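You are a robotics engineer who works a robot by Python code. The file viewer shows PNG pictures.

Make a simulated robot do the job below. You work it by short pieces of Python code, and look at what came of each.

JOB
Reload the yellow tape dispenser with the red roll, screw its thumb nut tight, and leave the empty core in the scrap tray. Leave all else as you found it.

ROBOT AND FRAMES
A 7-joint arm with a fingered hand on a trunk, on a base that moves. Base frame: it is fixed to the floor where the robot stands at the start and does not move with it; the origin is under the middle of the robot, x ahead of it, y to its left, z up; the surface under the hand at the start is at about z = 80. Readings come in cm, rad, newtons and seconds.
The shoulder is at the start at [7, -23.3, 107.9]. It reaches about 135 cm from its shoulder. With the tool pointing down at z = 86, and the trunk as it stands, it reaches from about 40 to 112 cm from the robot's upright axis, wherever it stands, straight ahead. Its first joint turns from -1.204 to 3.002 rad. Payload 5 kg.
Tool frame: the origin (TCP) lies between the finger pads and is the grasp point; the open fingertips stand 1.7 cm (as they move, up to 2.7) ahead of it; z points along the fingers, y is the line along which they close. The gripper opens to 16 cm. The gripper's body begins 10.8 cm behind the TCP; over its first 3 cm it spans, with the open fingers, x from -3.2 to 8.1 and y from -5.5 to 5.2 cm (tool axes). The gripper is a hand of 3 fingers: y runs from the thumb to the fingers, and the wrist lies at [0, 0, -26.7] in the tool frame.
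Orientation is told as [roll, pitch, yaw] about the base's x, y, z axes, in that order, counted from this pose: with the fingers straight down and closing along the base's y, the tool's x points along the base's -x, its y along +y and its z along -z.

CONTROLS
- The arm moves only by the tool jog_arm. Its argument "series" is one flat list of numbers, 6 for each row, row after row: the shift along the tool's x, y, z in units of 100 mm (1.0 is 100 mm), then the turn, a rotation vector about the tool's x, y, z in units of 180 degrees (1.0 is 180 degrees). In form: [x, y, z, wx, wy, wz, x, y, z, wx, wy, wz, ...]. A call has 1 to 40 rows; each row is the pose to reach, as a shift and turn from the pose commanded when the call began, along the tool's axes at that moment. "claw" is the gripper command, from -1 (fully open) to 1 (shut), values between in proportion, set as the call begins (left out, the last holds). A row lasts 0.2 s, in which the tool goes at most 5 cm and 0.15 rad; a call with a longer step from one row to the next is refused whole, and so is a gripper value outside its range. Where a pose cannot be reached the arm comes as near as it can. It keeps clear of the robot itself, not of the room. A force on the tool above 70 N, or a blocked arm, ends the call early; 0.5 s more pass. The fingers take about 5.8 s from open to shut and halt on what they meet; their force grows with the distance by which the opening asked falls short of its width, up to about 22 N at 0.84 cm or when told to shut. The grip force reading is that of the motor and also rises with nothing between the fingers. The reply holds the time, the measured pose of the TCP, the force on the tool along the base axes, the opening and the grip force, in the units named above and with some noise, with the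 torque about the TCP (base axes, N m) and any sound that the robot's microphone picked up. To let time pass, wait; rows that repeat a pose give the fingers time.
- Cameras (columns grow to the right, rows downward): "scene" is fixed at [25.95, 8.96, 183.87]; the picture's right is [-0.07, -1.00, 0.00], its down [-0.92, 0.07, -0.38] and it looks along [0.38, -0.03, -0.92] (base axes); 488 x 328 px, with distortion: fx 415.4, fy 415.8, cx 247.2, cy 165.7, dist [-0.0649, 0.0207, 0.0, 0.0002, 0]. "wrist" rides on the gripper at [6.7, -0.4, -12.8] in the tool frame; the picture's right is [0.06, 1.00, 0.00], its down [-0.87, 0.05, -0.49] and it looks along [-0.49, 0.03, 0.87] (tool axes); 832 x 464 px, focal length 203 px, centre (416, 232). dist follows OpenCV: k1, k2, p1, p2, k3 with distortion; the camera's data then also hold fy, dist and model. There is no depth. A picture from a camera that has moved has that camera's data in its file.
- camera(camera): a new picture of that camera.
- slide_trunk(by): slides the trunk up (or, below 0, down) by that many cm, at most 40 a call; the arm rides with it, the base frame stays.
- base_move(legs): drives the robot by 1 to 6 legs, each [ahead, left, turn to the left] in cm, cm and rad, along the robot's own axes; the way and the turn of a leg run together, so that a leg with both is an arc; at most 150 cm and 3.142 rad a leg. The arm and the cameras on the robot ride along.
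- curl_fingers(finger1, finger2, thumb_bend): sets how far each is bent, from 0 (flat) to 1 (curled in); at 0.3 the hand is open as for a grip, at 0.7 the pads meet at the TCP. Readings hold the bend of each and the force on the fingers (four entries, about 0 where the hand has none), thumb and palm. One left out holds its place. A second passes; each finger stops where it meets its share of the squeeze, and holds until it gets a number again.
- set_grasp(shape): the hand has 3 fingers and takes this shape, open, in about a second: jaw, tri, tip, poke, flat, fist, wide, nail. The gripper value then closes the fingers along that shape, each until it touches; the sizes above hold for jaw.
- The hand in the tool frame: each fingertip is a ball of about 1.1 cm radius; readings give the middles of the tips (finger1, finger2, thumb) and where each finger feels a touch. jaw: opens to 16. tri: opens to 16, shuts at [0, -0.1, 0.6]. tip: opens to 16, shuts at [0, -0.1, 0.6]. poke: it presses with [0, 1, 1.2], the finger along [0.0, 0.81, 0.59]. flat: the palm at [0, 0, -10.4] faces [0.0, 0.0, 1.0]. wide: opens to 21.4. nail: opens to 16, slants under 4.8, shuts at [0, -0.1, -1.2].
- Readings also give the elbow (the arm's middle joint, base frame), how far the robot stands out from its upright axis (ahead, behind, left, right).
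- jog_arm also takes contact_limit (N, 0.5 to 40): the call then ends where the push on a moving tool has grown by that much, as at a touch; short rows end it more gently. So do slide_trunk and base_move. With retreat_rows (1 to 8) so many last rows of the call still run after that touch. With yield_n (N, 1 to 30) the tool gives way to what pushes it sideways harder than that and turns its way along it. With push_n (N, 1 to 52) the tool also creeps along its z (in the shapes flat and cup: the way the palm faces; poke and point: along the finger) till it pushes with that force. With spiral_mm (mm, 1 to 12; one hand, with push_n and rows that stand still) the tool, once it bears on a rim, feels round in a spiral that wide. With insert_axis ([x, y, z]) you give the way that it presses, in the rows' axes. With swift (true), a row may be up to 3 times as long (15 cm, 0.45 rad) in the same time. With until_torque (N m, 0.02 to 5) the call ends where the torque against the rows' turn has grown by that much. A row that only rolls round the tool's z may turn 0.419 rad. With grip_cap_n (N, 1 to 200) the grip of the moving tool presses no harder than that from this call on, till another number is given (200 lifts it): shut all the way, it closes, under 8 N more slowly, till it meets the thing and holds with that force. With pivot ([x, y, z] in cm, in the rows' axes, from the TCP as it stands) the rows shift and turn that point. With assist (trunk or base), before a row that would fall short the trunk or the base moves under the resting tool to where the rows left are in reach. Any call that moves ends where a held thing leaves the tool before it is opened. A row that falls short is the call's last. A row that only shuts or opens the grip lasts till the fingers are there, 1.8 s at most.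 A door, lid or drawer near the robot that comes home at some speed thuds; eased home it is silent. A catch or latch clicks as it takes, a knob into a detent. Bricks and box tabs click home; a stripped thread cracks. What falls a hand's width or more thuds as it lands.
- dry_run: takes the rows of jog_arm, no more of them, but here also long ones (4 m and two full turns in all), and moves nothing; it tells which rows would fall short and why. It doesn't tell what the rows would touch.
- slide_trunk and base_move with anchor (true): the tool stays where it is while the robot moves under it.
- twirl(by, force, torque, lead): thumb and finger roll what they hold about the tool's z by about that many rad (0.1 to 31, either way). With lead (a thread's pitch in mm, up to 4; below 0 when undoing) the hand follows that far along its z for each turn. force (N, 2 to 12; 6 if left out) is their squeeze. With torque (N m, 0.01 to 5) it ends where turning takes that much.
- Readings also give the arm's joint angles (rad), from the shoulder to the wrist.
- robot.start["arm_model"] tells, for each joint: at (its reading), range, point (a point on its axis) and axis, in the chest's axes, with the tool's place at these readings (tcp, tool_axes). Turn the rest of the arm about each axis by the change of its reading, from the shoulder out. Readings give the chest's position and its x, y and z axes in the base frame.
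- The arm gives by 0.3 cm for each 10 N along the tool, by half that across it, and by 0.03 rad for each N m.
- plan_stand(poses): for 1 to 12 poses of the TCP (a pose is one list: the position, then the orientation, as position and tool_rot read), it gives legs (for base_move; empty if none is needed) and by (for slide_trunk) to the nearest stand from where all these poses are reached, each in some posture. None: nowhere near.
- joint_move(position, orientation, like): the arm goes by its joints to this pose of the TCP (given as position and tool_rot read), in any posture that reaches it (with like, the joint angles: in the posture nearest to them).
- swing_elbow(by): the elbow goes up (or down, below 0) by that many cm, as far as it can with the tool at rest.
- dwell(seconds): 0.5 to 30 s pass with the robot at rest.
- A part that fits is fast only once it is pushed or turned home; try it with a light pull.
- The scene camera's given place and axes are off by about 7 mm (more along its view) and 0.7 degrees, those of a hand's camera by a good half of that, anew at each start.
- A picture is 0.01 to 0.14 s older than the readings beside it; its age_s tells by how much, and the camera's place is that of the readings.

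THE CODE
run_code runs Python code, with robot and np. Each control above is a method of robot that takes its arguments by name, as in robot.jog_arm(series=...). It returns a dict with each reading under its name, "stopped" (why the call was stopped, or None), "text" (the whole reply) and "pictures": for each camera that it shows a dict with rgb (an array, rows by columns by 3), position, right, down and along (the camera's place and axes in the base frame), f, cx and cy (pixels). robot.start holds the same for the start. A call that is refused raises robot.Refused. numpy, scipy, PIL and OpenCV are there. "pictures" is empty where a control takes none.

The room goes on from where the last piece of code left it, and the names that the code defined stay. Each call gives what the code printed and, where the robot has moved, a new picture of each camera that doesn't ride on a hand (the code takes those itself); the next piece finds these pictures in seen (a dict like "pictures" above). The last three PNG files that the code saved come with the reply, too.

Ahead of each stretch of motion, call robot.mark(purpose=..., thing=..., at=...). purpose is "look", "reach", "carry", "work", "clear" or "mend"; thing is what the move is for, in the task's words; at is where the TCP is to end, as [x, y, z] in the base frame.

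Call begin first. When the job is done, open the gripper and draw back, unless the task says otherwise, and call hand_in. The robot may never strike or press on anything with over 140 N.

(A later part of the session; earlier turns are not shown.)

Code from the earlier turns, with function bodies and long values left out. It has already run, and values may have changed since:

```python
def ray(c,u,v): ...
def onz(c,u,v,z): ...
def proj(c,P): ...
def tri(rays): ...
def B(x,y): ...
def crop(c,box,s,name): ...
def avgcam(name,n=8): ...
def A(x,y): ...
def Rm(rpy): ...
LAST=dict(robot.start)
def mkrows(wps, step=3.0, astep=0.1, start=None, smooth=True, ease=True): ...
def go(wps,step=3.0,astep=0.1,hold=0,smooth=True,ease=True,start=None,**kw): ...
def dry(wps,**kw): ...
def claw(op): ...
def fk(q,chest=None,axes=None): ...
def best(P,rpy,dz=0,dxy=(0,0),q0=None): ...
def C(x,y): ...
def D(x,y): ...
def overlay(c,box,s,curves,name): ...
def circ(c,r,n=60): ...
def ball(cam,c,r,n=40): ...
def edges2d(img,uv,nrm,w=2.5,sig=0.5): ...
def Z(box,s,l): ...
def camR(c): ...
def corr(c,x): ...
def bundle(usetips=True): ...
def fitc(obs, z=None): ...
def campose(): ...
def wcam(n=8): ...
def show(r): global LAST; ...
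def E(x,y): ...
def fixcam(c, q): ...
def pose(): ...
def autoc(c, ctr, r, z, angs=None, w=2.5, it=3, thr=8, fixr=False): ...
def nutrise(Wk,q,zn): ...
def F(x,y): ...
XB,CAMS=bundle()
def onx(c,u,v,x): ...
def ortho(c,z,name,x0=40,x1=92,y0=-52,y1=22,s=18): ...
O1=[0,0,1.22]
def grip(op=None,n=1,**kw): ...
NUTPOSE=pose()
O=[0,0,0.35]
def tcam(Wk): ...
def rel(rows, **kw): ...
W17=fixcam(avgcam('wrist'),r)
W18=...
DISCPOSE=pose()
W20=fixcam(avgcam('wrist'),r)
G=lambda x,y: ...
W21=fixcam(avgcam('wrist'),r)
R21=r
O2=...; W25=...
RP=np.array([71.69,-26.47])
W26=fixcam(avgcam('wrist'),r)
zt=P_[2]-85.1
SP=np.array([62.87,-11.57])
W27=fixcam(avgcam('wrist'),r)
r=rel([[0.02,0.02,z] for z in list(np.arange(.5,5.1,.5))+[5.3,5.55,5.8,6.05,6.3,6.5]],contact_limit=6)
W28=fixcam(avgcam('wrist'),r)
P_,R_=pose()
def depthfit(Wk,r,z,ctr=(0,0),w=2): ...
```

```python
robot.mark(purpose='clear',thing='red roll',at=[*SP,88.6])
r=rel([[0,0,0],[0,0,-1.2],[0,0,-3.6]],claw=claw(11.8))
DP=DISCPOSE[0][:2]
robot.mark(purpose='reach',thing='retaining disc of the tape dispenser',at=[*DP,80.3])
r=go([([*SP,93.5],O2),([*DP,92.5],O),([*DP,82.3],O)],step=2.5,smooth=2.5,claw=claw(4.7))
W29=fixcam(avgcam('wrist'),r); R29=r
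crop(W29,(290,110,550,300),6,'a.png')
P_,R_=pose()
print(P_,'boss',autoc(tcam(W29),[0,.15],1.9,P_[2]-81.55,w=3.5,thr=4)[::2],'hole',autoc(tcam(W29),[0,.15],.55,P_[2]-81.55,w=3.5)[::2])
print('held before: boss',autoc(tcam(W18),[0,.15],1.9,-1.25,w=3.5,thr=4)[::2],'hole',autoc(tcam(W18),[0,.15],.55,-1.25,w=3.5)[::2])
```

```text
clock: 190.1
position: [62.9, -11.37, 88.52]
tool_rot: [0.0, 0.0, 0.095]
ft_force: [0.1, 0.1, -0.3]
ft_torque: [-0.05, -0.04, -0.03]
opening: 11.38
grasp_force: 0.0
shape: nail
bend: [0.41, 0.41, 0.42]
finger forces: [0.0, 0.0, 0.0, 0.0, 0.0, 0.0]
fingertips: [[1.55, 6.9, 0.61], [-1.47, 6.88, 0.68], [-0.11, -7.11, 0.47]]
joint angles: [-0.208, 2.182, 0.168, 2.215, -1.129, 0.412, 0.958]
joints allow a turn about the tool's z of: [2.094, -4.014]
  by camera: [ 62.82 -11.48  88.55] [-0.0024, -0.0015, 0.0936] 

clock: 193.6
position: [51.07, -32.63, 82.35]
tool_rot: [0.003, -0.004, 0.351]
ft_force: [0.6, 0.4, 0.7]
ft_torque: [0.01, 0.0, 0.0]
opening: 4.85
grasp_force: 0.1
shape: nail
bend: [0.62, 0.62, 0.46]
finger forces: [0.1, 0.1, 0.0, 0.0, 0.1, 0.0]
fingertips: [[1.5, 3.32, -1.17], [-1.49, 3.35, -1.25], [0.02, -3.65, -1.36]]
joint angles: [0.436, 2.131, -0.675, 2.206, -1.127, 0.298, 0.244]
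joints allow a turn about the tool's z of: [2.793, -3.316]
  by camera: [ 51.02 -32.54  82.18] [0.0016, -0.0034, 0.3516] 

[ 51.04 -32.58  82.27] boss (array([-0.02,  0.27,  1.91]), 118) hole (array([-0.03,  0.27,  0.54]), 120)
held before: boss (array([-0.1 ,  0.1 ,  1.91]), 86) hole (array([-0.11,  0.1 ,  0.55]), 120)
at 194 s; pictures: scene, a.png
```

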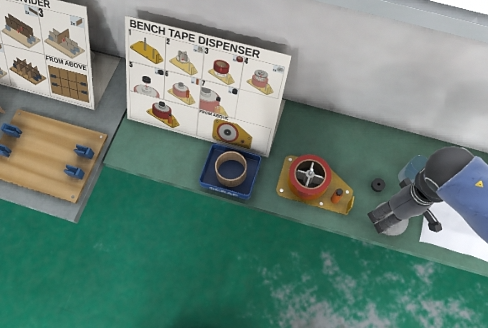

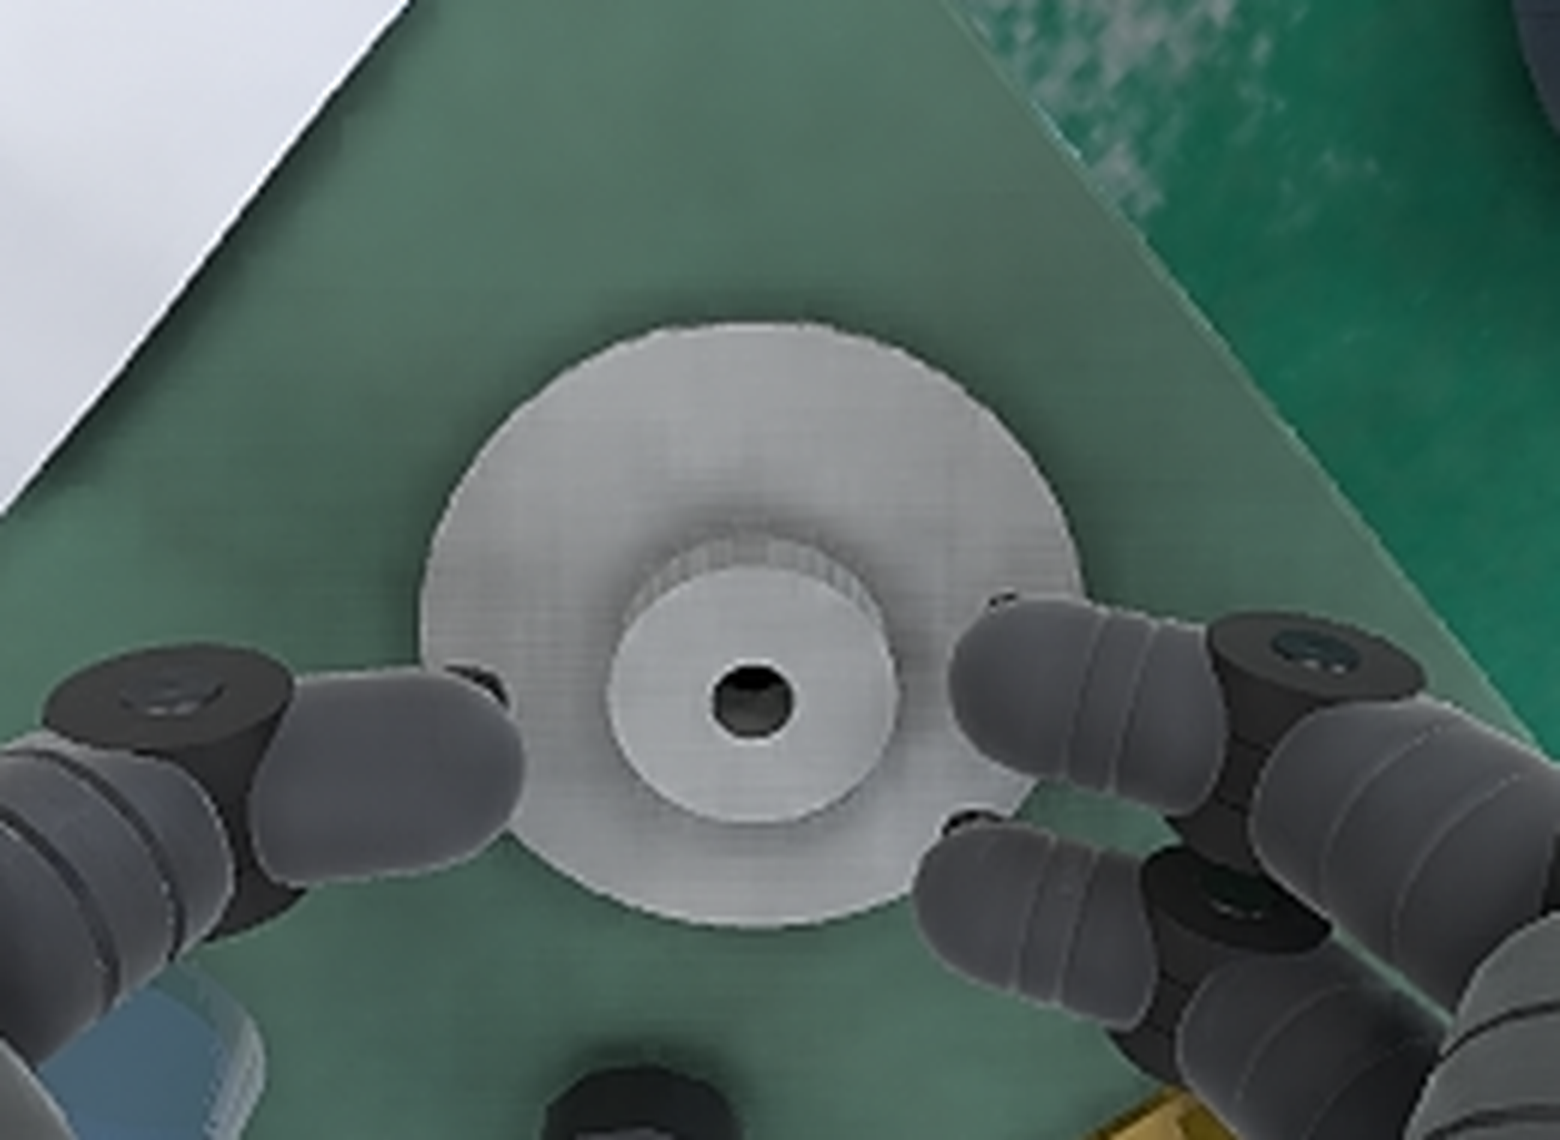

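```python
r=rel([[0.03,0.05,z] for z in (.5,1.0,1.4,1.7,1.95,2.2,2.4)],contact_limit=2.5)
r=rel([[0,0,0]]*3,claw=1.0,grip_cap_n=8,push_n=3)
robot.mark(purpose='carry',thing='retaining disc of the tape dispenser',at=[*SP,86.1])
r=rel([[0,0,-z] for z in (.1,.3,.7,1.3)])
W30=fixcam(avgcam('wrist'),r); R30=r
crop(W30,(320,140,520,290),7,'a.png')
print('boss',autoc(tcam(W30),[0,.15],1.9,-1.25,w=3.5,thr=4)[::2],'hole',autoc(tcam(W30),[0,.15],.55,-1.25,w=3.5)[::2],'rim',autoc(tcam(W30),[-.1,.15],4.65,-.1,w=3.5)[::2],'rim before',autoc(tcam(W17),[-.1,.15],4.65,-.1,w=3.5)[::2])
```

```text
clock: 195.5
position: [51.05, -32.47, 80.35]
tool_rot: [0.003, -0.006, 0.351]
ft_force: [0.6, -0.1, 0.2]
ft_torque: [0.0, 0.02, 0.0]
opening: 4.85
grasp_force: 0.1
shape: nail
bend: [0.62, 0.62, 0.46]
finger forces: [0.8, 0.0, 0.1, 0.1, 0.0, 0.1]
fingertips: [[1.5, 3.32, -1.17], [-1.49, 3.35, -1.25], [0.02, -3.65, -1.36]]
touch: [[1.93, 2.95, -0.09], -, -]
joint angles: [0.429, 2.108, -0.698, 2.206, -1.112, 0.265, 0.248]
joints allow a turn about the tool's z of: [2.793, -3.316]
stopped in row 7: the force on the tool changed by as much as was asked; the commanded pose now lies on the row's line, as far along as the tool got
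  by camera: [ 51.27 -32.38  80.3 ] [0.0022, -0.0054, 0.3509] 

clock: 197.5
position: [51.06, -32.49, 80.2]
tool_rot: [0.001, -0.006, 0.351]
ft_force: [0.7, -1.3, 2.2]
mean force: [0.44, -0.44, 2.32]
ft_torque: [-0.03, -0.05, 0.03]
opening: 2.88
grasp_force: 7.6
shape: nail
bend: [0.68, 0.7, 0.52]
finger forces: [3.1, 3.3, 0.1, 0.0, 8.2, 0.0]
fingertips: [[1.47, 2.46, -1.19], [-1.5, 2.29, -1.17], [0.01, -2.68, -1.39]]
touch: [[1.06, 1.84, -1.09], [-1.02, 1.54, -0.92], [0.1, -2.04, -1.12]]
joint angles: [0.429, 2.107, -0.7, 2.206, -1.11, 0.262, 0.248]
joints allow a turn about the tool's z of: [2.793, -3.316]
  by camera: [ 51.12 -32.44  80.17] [0.0015, -0.0059, 0.3529] 

clock: 198.8
position: [51.19, -32.54, 81.34]
tool_rot: [0.001, -0.006, 0.351]
ft_force: [-0.5, -0.8, -0.1]
ft_torque: [-0.01, -0.04, -0.01]
opening: 2.83
grasp_force: 8.3
shape: nail
bend: [0.68, 0.7, 0.53]
finger forces: [3.0, 3.1, 0.0, 0.1, 6.4, 0.0]
fingertips: [[1.47, 2.46, -1.19], [-1.5, 2.29, -1.17], [-0.02, -2.74, -1.31]]
touch: [[0.93, 1.82, -1.28], [-1.0, 1.57, -0.83], [0.13, -1.82, -1.22]]
joint angles: [0.433, 2.119, -0.686, 2.208, -1.121, 0.281, 0.248]
joints allow a turn about the tool's z of: [2.793, -3.316]
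  by camera: [ 51.15 -32.37  81.33] [0.0014, -0.0045, 0.3533] 

boss (array([0.09, 0.05, 1.91]), 89) hole (array([0.07, 0.06, 0.54]), 120) rim (array([0.11, 0.07, 4.66]), 84) rim before (array([-0.11,  0.14,  4.69]), 81)
at 199 s; pictures: scene, a.png
```

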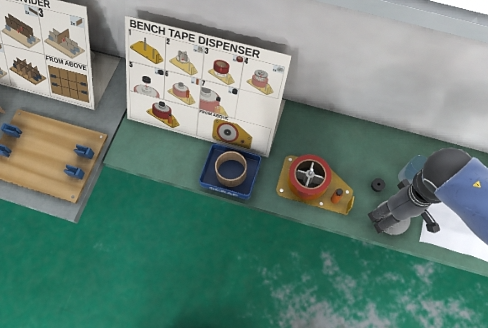

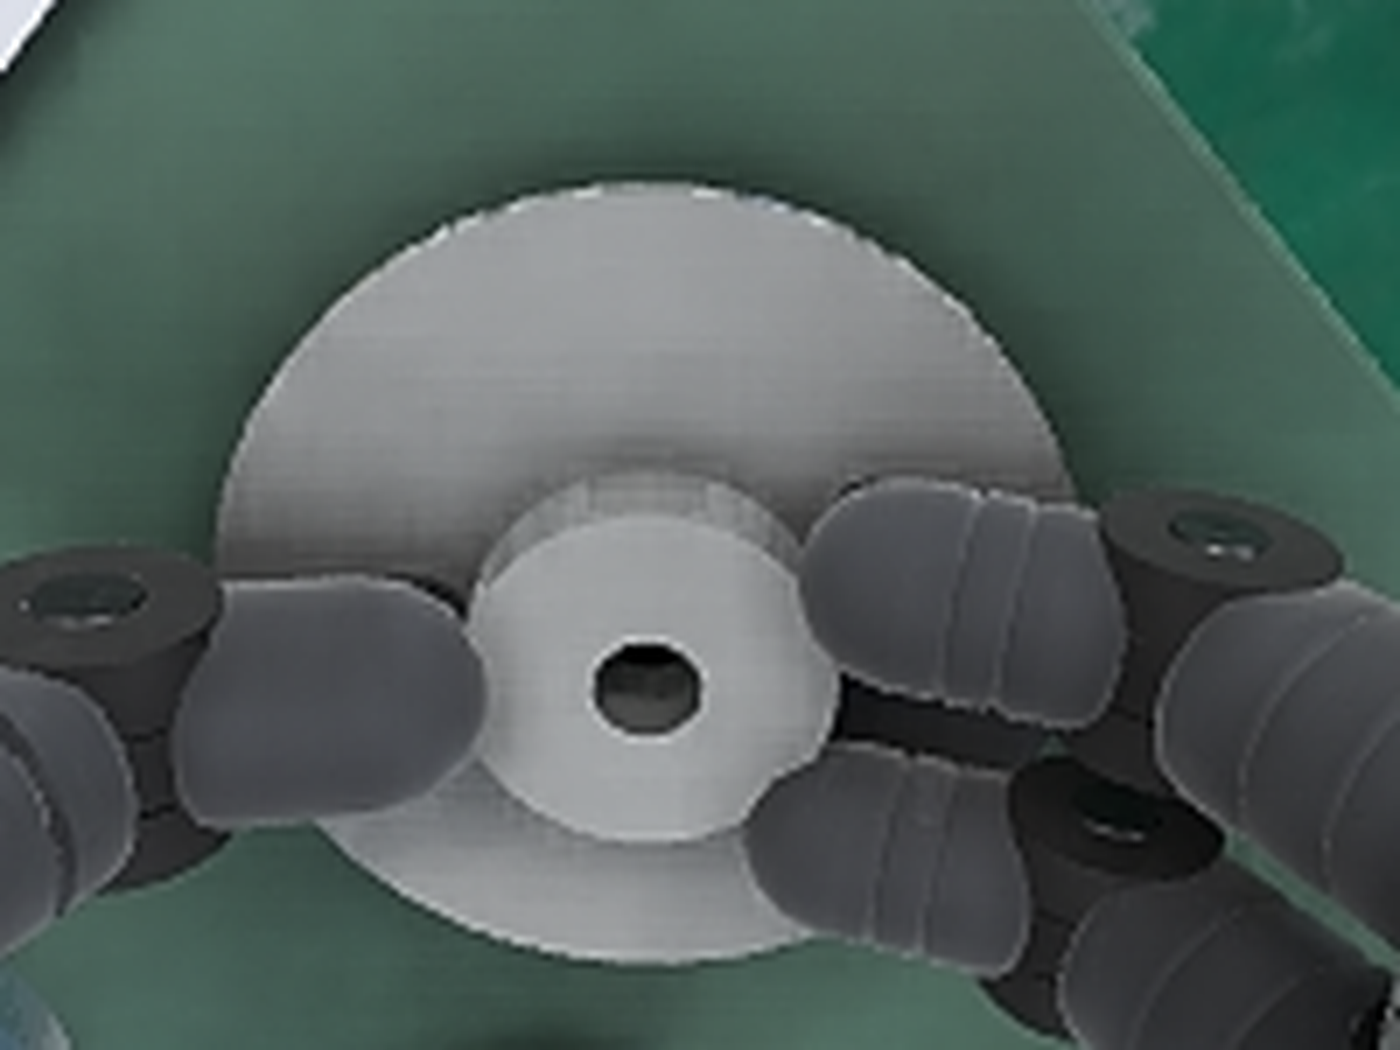

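```python
SCR=[np.array(v) for v in ([60.69,-4.31],[56.27,-14.33],[58.97,-21.83])]
def screws(Wk):
    c=corr(Wk,XB[:6]); return [autoc(c,s,.52,80.72,w=2.5) for s in SCR]
REF=screws(W20); c=corr(W20,XB[:6]); REFSP=autoc(c,SP,.3,88.9,w=2)[0][:2]
print([(x,n) for x,e,n in REF],REFSP)
off=Rm(O)@np.array([0.09,0.06,0]); T_=SP-off[:2]
P_,R_=pose()
O3=[0.001,-0.004,0.35]
r=go([([*P_[:2],91.5],O3),([*T_,92.3],O3),([*T_,89.9],O3)],step=1.6,smooth=2.0,grip_cap_n=10)
W31=fixcam(avgcam('wrist'),r); R31=r
crop(W31,(290,80,550,300),6,'a.png')
for (x,e,n),(x0,_,_) in zip(screws(W31),REF): print(x-x0,n)
h=autoc(tcam(W31),[0.08,.06],.55,-1.25,w=3)[0]; P_,R_=pose(); print('hole',h,P_+R_@np.r_[h[:2],0.2])
```

```text
[(array([60.74, -4.25,  0.44]), 120), (array([ 56.28, -14.31,   0.41]), 118), (array([ 58.93, -21.8 ,   0.44]), 120)] [ 62.84 -11.59]
clock: 204.0
position: [62.79, -11.57, 89.88]
tool_rot: [0.001, -0.006, 0.351]
ft_force: [0.6, -1.1, -0.4]
ft_torque: [0.02, 0.0, 0.0]
opening: 2.7
grasp_force: 9.7
shape: nail
bend: [0.68, 0.7, 0.53]
finger forces: [3.7, 4.6, 0.0, 0.0, 8.5, 0.0]
fingertips: [[1.54, 2.36, -1.16], [-1.5, 2.29, -1.17], [-0.02, -2.74, -1.31]]
touch: [[0.95, 1.84, -1.18], [-1.04, 1.48, -0.77], [0.03, -1.82, -1.23]]
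joint angles: [-0.173, 2.211, 0.138, 2.211, -1.105, 0.442, 0.696]
joints allow a turn about the tool's z of: [2.269, -3.665]
  by camera: [ 62.97 -11.55  89.89] [0.0003, -0.0038, 0.352] 

[-0.03 -0.05 -0.  ] 118
[-0.03 -0.03  0.03] 120
[-0.01 -0.02  0.  ] 120
hole [0.09 0.05 0.54] [ 62.77 -11.55  89.69]
at 204 s; pictures: scene, a.png
```

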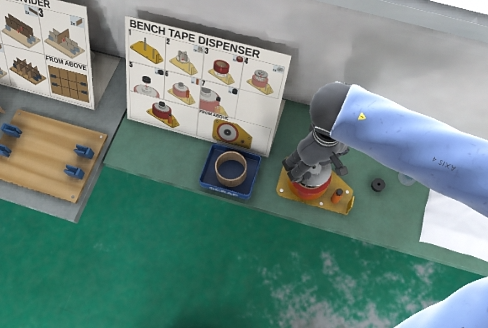

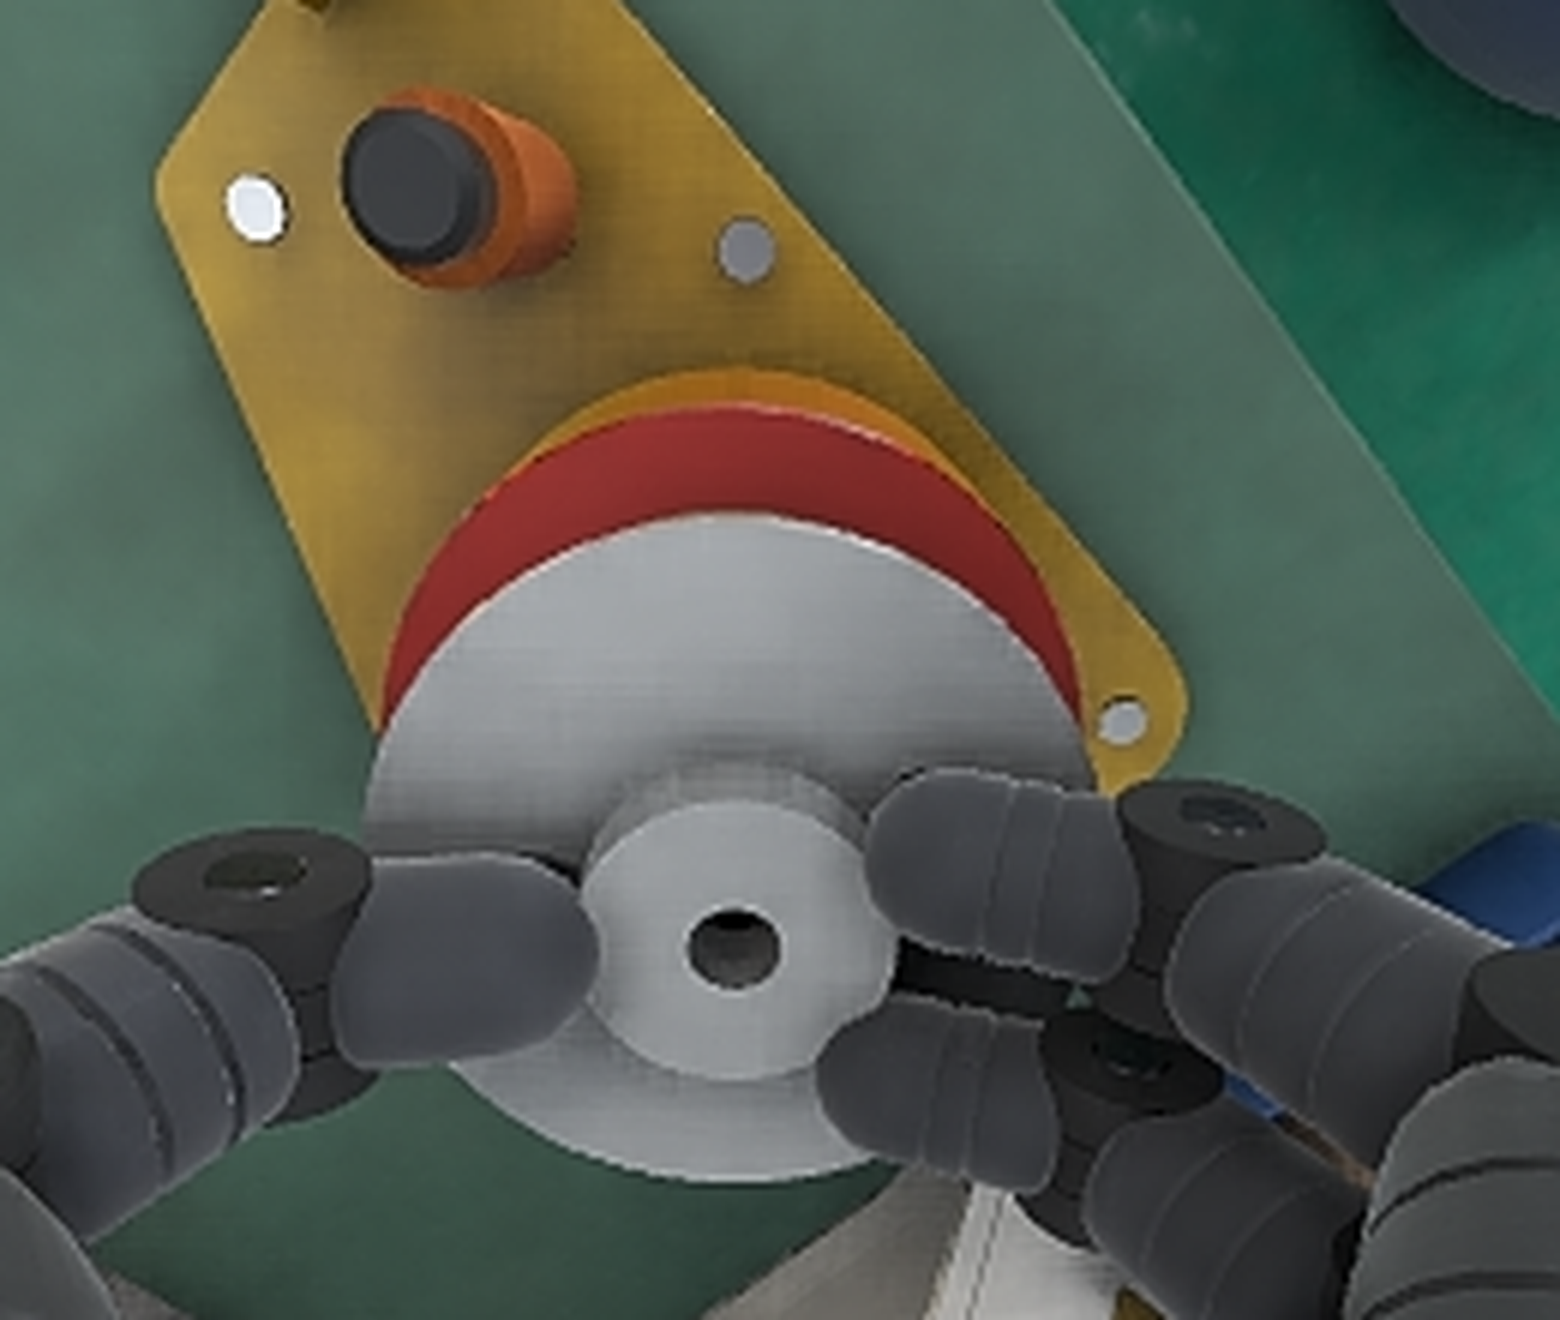

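```python
def down(dxy,zs,**kw):
    P_,R_=pose(); return rel([R_.T@np.array([dxy[0],dxy[1],-z]) for z in zs],**kw)
r=down([0.05,-0.07],np.arange(.3,4.21,.3),contact_limit=3)
W32=fixcam(avgcam('wrist'),r); R32=r
crop(W32,(320,140,520,290),7,'a.png')
P_,R_=pose(); print(P_,'hole',autoc(tcam(W32),[0.08,.06],1.9,-1.25,w=3,thr=4)[::2],'spindle',autoc(tcam(W32),[0.08,.06],.3,P_[2]-88.9,w=2.5)[::2])
```

```text
clock: 207.0
position: [62.84, -11.68, 86.83]
tool_rot: [0.001, -0.006, 0.351]
ft_force: [1.9, 1.2, 0.4]
ft_torque: [0.01, 0.0, -0.02]
opening: 2.7
grasp_force: 10.1
shape: nail
bend: [0.68, 0.7, 0.53]
finger forces: [3.5, 6.7, 0.0, 0.0, 10.1, 0.0]
fingertips: [[1.54, 2.36, -1.16], [-1.5, 2.29, -1.17], [-0.02, -2.74, -1.31]]
touch: [[1.08, 1.79, -1.15], [-0.98, 1.48, -0.54], [0.1, -1.8, -1.25]]
joint angles: [-0.218, 2.19, 0.131, 2.222, -1.08, 0.386, 0.705]
joints allow a turn about the tool's z of: [2.269, -3.665]
stopped in row 12: the force on the tool changed by as much as was asked; the commanded pose now lies on the row's line, as far along as the tool got
  by camera: [ 62.98 -11.57  86.96] [-0.0001, -0.0076, 0.3524] 

[ 62.91 -11.62  86.89] hole (array([0.1 , 0.03, 1.92]), 89) spindle (array([0.07, 0.01, 0.3 ]), 120)
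at 207 s; pictures: scene, a.png
```

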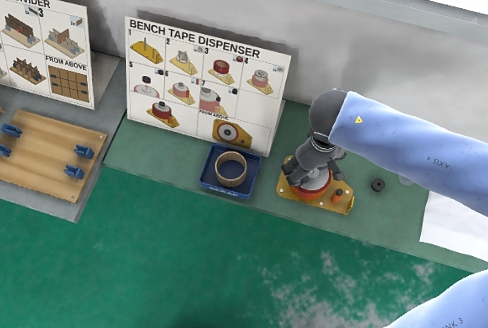

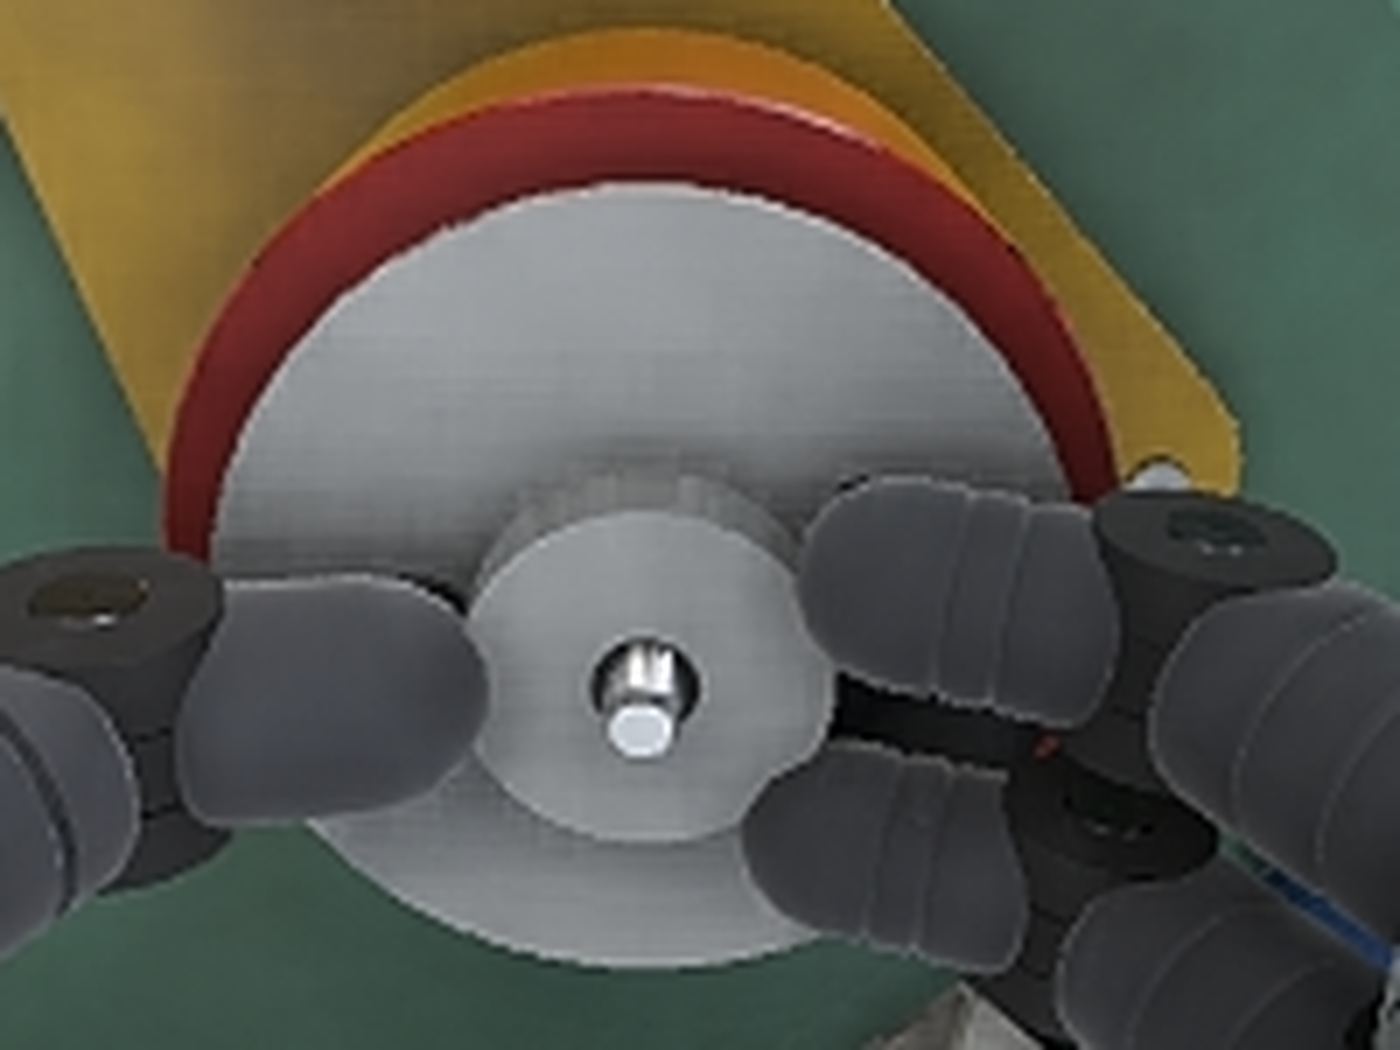

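```python
robot.mark(purpose='work',thing='retaining disc of the tape dispenser',at=[*SP,86.05])
r=down([0.06,0.02],[0.05,.2,.4,.6,.8,1.0,1.2,1.35],contact_limit=6)
W33=fixcam(avgcam('wrist'),r); R33=r
crop(W33,(320,140,520,290),7,'a.png')
P_,R_=pose(); print(P_,'hole',autoc(tcam(W33),[0.08,.06],1.9,-1.25,w=3,thr=4)[::2],'spindle',autoc(tcam(W33),[0.08,.06],.3,P_[2]-88.9,w=2.5)[::2])
```

```text
clock: 209.1
position: [63.02, -11.67, 85.9]
tool_rot: [0.001, -0.006, 0.351]
ft_force: [0.3, -0.2, -1.4]
ft_torque: [-0.04, -0.02, 0.0]
opening: 2.76
grasp_force: 10.0
shape: nail
bend: [0.68, 0.7, 0.53]
finger forces: [4.2, 5.3, 0.1, 0.1, 10.3, 0.0]
fingertips: [[1.54, 2.36, -1.16], [-1.5, 2.29, -1.17], [-0.02, -2.74, -1.31]]
touch: [[1.03, 1.81, -0.97], [-0.99, 1.55, -0.71], [0.12, -1.83, -1.26]]
joint angles: [-0.236, 2.187, 0.131, 2.22, -1.073, 0.372, 0.707]
joints allow a turn about the tool's z of: [2.269, -3.665]
stopped in row 8: the force on the tool changed by as much as was asked; the commanded pose now lies on the row's line, as far along as the tool got
  by camera: [ 63.15 -11.64  85.97] [-0.0006, -0.0045, 0.3516] 

[ 63.08 -11.65  85.93] hole (array([0.08, 0.03, 1.91]), 91) spindle (array([0.26, 0.08, 0.3 ]), 120)
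at 209 s; pictures: scene, a.png
```

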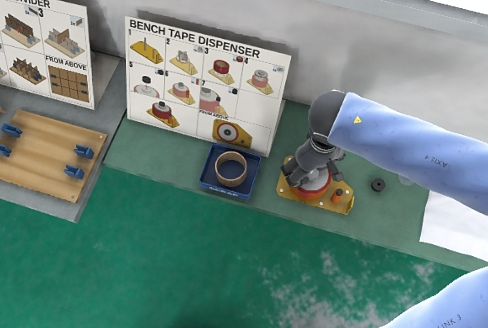

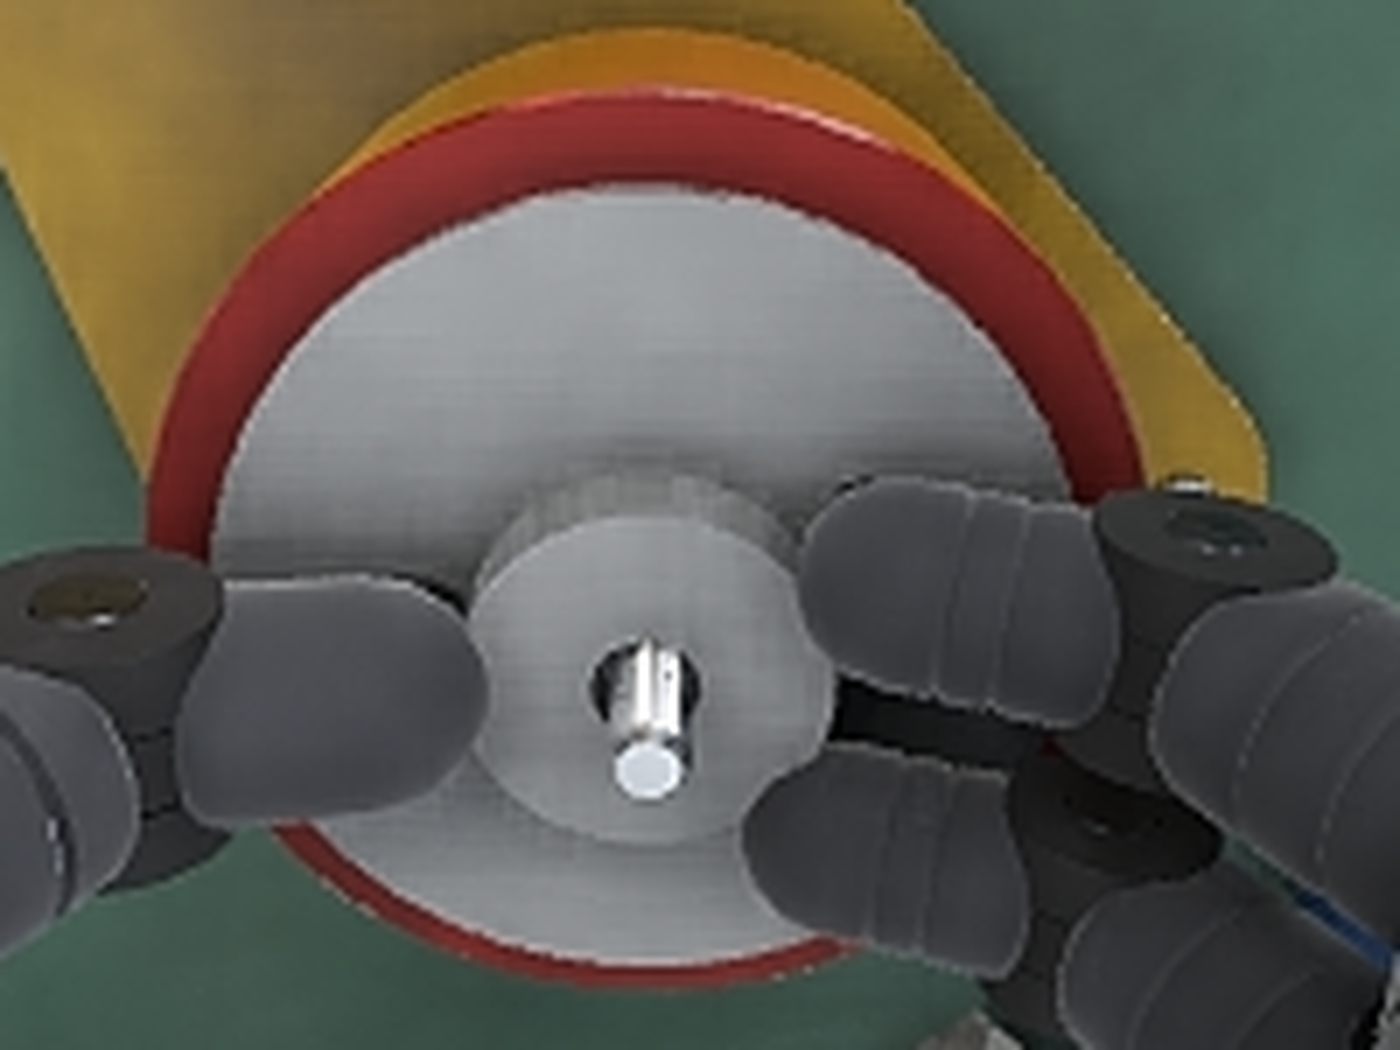

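```python
robot.mark(purpose='clear',thing='retaining disc of the tape dispenser',at=[*SP,92.5])
r=rel([[0,0,0],[0,0,-1],[0,0,-3],[0,0,-5.3],[0,0,-6.6]],claw=claw(4.6))
NP=NUTPOSE[0][:2]
robot.mark(purpose='reach',thing='thumb nut',at=[*NP,81.9])
show(robot.set_grasp(shape='tip'))
W34=fixcam(avgcam('wrist'),LAST); R34=LAST
crop(W34,(290,80,550,300),5,'b.png')
r=go([([*NP,92.5],O1),([*NP,83.0],O1)],step=1.5,smooth=4.0,claw=claw(5.0))
W35=fixcam(avgcam('wrist'),r); R35=r
crop(W35,(320,140,520,290),7,'a.png')
P_,R_=pose(); print(P_,'nut hole',autoc(tcam(W35),[0,0],.41,P_[2]-82.1,w=3.5)[::2])
```

```text
clock: 211.4
position: [63.09, -11.61, 92.56]
tool_rot: [0.001, -0.007, 0.352]
ft_force: [0.0, -0.4, 0.7]
ft_torque: [-0.02, 0.04, -0.01]
opening: 4.75
grasp_force: 0.1
shape: nail
bend: [0.63, 0.63, 0.47]
finger forces: [0.0, 0.1, 0.0, 0.0, 0.1, 0.0]
fingertips: [[1.5, 3.31, -1.18], [-1.51, 3.31, -1.29], [0.0, -3.43, -1.29]]
joint angles: [-0.141, 2.229, 0.147, 2.196, -1.127, 0.489, 0.681]
joints allow a turn about the tool's z of: [2.269, -3.665]
  by camera: [ 63.01 -11.54  92.62] [0.0008, -0.0057, 0.3531] 

clock: 212.3
position: [63.07, -11.61, 92.53]
tool_rot: [0.003, -0.005, 0.354]
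ft_force: [-0.5, 0.5, 0.4]
ft_torque: [0.0, -0.04, 0.01]
opening: 15.17
grasp_force: 0.1
shape: tip
bend: [0.31, 0.31, 0.33]
finger forces: [0.0, 0.0, 0.0, 0.0, 0.0, 0.0]
fingertips: [[1.5, 8.9, 0.67], [-1.54, 8.88, 0.57], [0.08, -8.61, 0.73]]
joint angles: [-0.141, 2.231, 0.147, 2.196, -1.126, 0.49, 0.682]
  by camera: [ 62.99 -11.54  92.59] [0.001, -0.005, 0.3528] 

clock: 216.8
position: [59.8, -30.35, 83.0]
tool_rot: [0.006, 0.0, 1.215]
ft_force: [0.4, -0.9, -0.2]
ft_torque: [-0.02, 0.04, 0.0]
opening: 5.03
grasp_force: 0.1
shape: tip
bend: [0.58, 0.58, 0.58]
finger forces: [0.0, 0.0, 0.0, 0.0, 0.0, 0.1]
fingertips: [[1.5, 3.6, 0.6], [-1.47, 3.49, 0.58], [0.04, -3.67, 0.46]]
joint angles: [0.113, 2.114, -0.377, 2.079, -1.098, 0.353, -0.56]
joints allow a turn about the tool's z of: [3.491, -2.443]
  by camera: [ 59.84 -30.23  83.16] [0.004, 0.0022, 1.2122] 

Traceback (most recent call last):
  File "code51", line 12, in <module>
    P_,R_=pose(); print(P_,'nut hole',autoc(tcam(W35),[0,0],.41,P_[2]-82.1,w=3.5)[::2])
                                      ~~~~~^^^^^^^^^^^^^^^^^^^^^^^^^^^^^^^^^^^^^^
  File "code19", line 11, in autoc
    s=least_squares(lambda y:np.r_[np.linalg.norm(Q[:,:2]-y[:2],axis=1)-(r if fixr else y[2]),1e-3*(y[2]-r)],x,loss='cauchy',f_scale=.03); x=s.x
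  File "code19", line 11, in <lambda>
    s=least_squares(lambda y:np.r_[np.linalg.norm(Q[:,:2]-y[:2],axis=1)-(r if fixr else y[2]),1e-3*(y[2]-r)],x,loss='cauchy',f_scale=.03); x=s.x
                                                  ~^^^^^^
IndexError: too many indices for array: array is 1-dimensional, but 2 were indexed
at 217 s; pictures: scene, b.png, a.png
```

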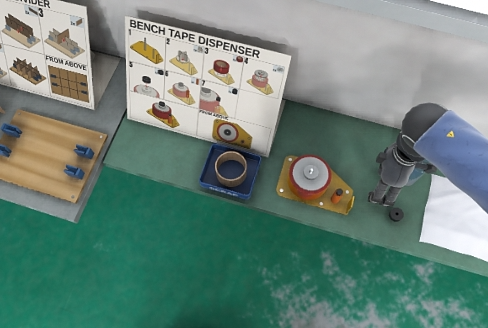

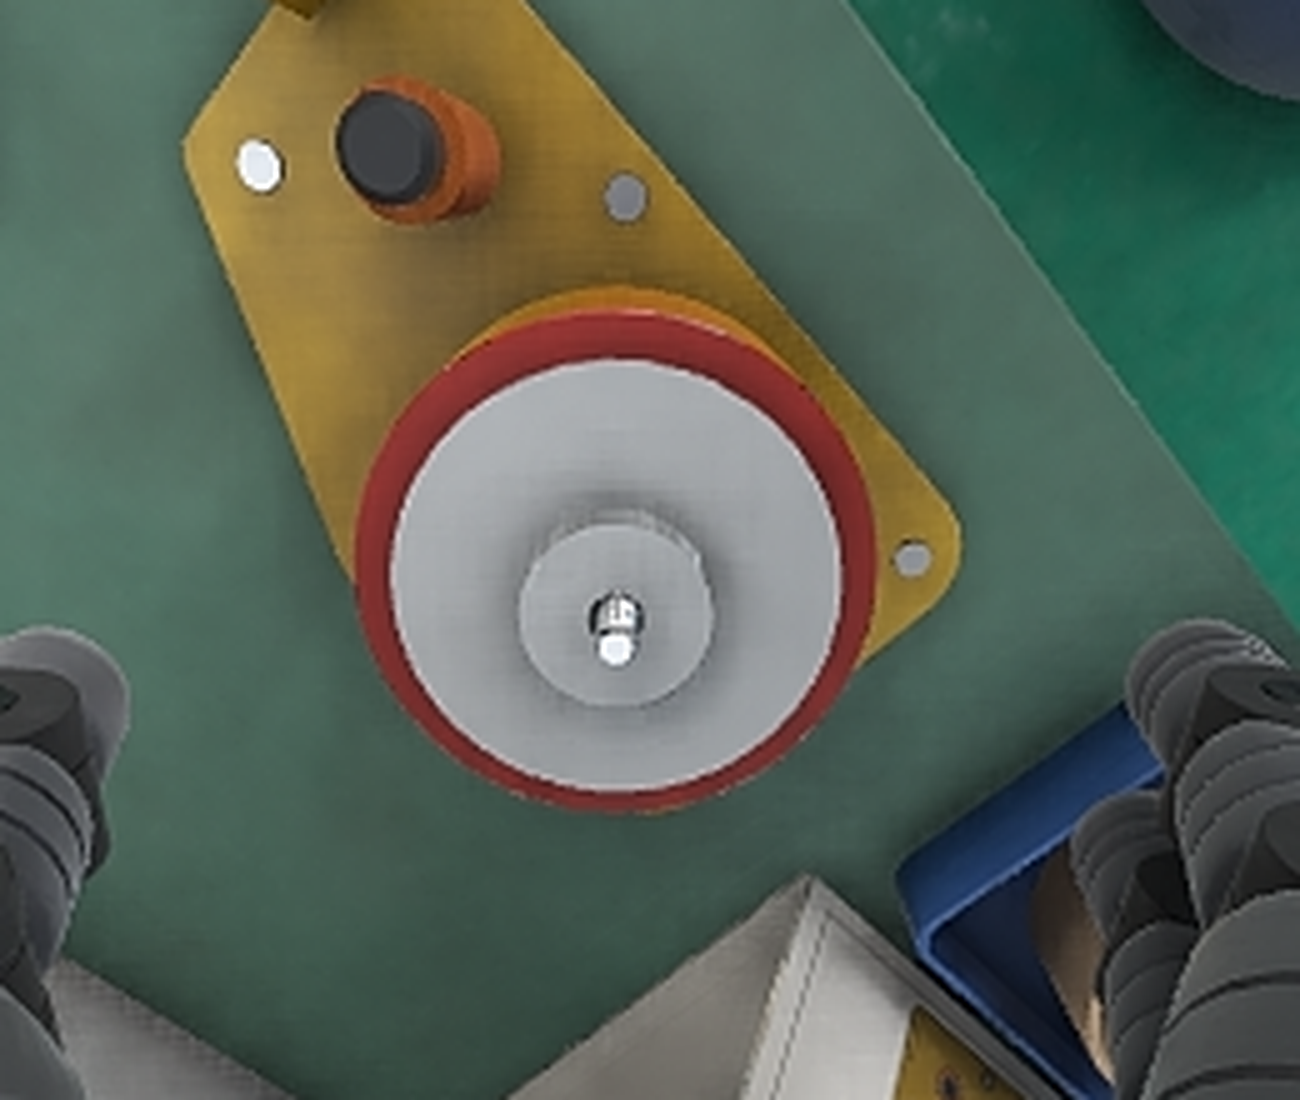

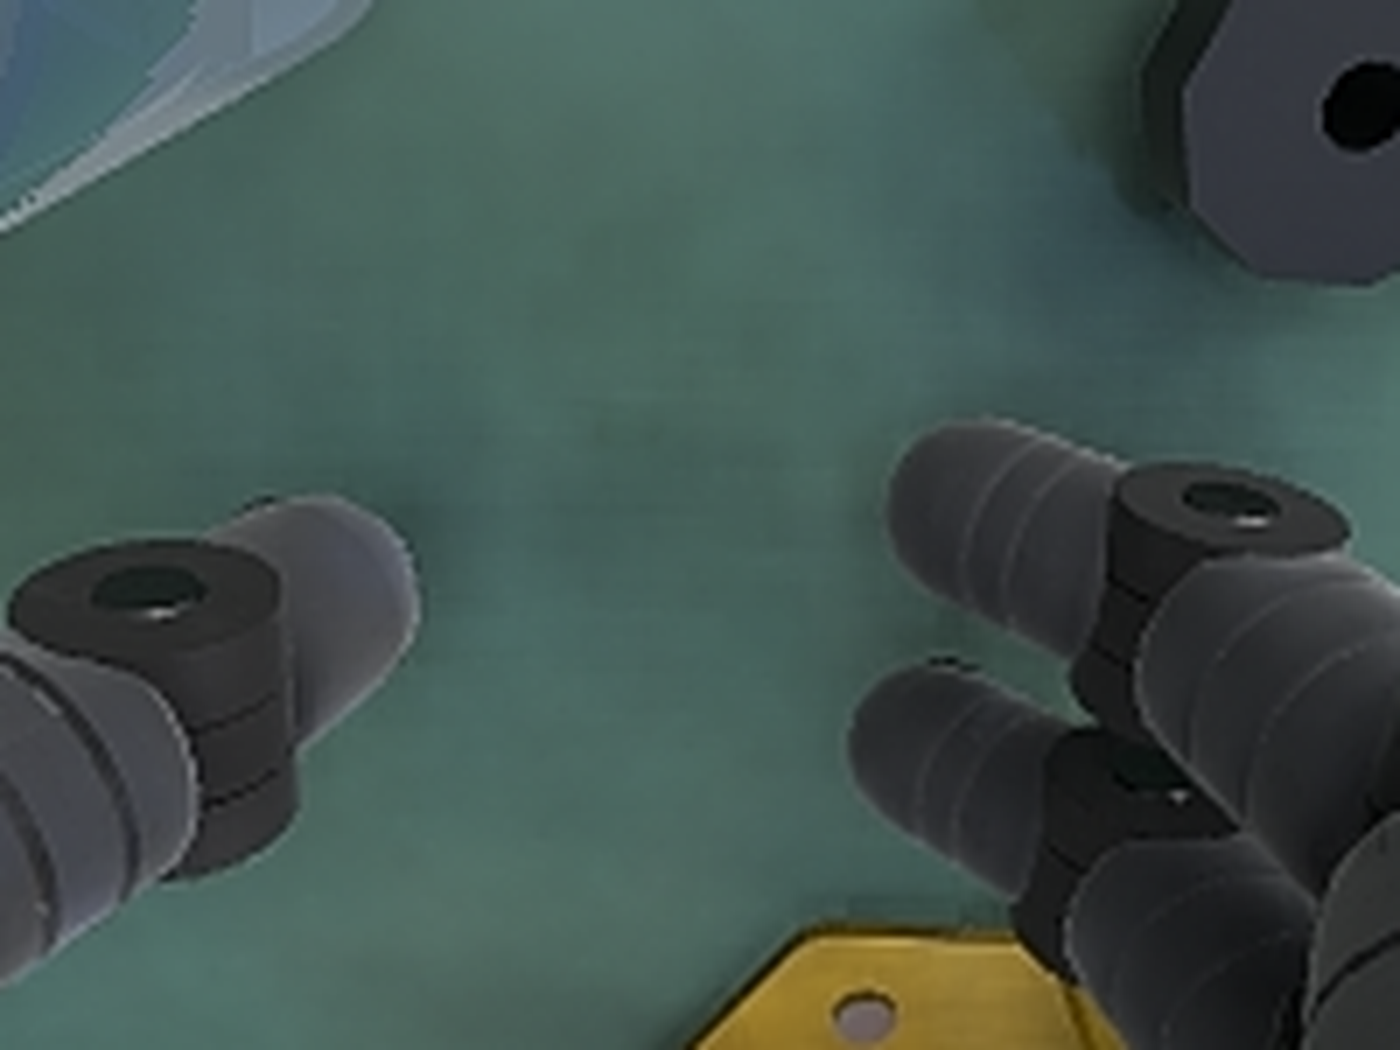

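```python
W35=fixcam(avgcam('wrist'),R35)
crop(W35,(0,0,832,464),1.8,'a.png')
c=corr(W35,XB[:6]); g=onz(c,320+1368/7-.5,140+106/7-.5,82.1); print(g)
print(autoc(c,g[:2],.41,82.1,w=2.5)[::2],autoc(c,g[:2],1.7,82.1,w=2.5)[::2])
S5=avgcam('scene'); crop(S5,(190,105,445,255),6,'b.png')
print(onz(CAMS['SC'],396.5,213,82.1))
overlay(c,(460,110,570,200),10,[circ(g,1.72),circ(g-[0,0,1.6],1.72),circ(g,.41,20)],'c.png')
```

```text
[ 51.55 -33.37  82.1 ]
(array([ 51.57, -33.36,   0.41]), 120) (array([ 51.57, -33.37,   1.74]), 109)
[ 51.67 -33.47  82.1 ]
at 217 s; pictures: a.png, b.png, c.png
```

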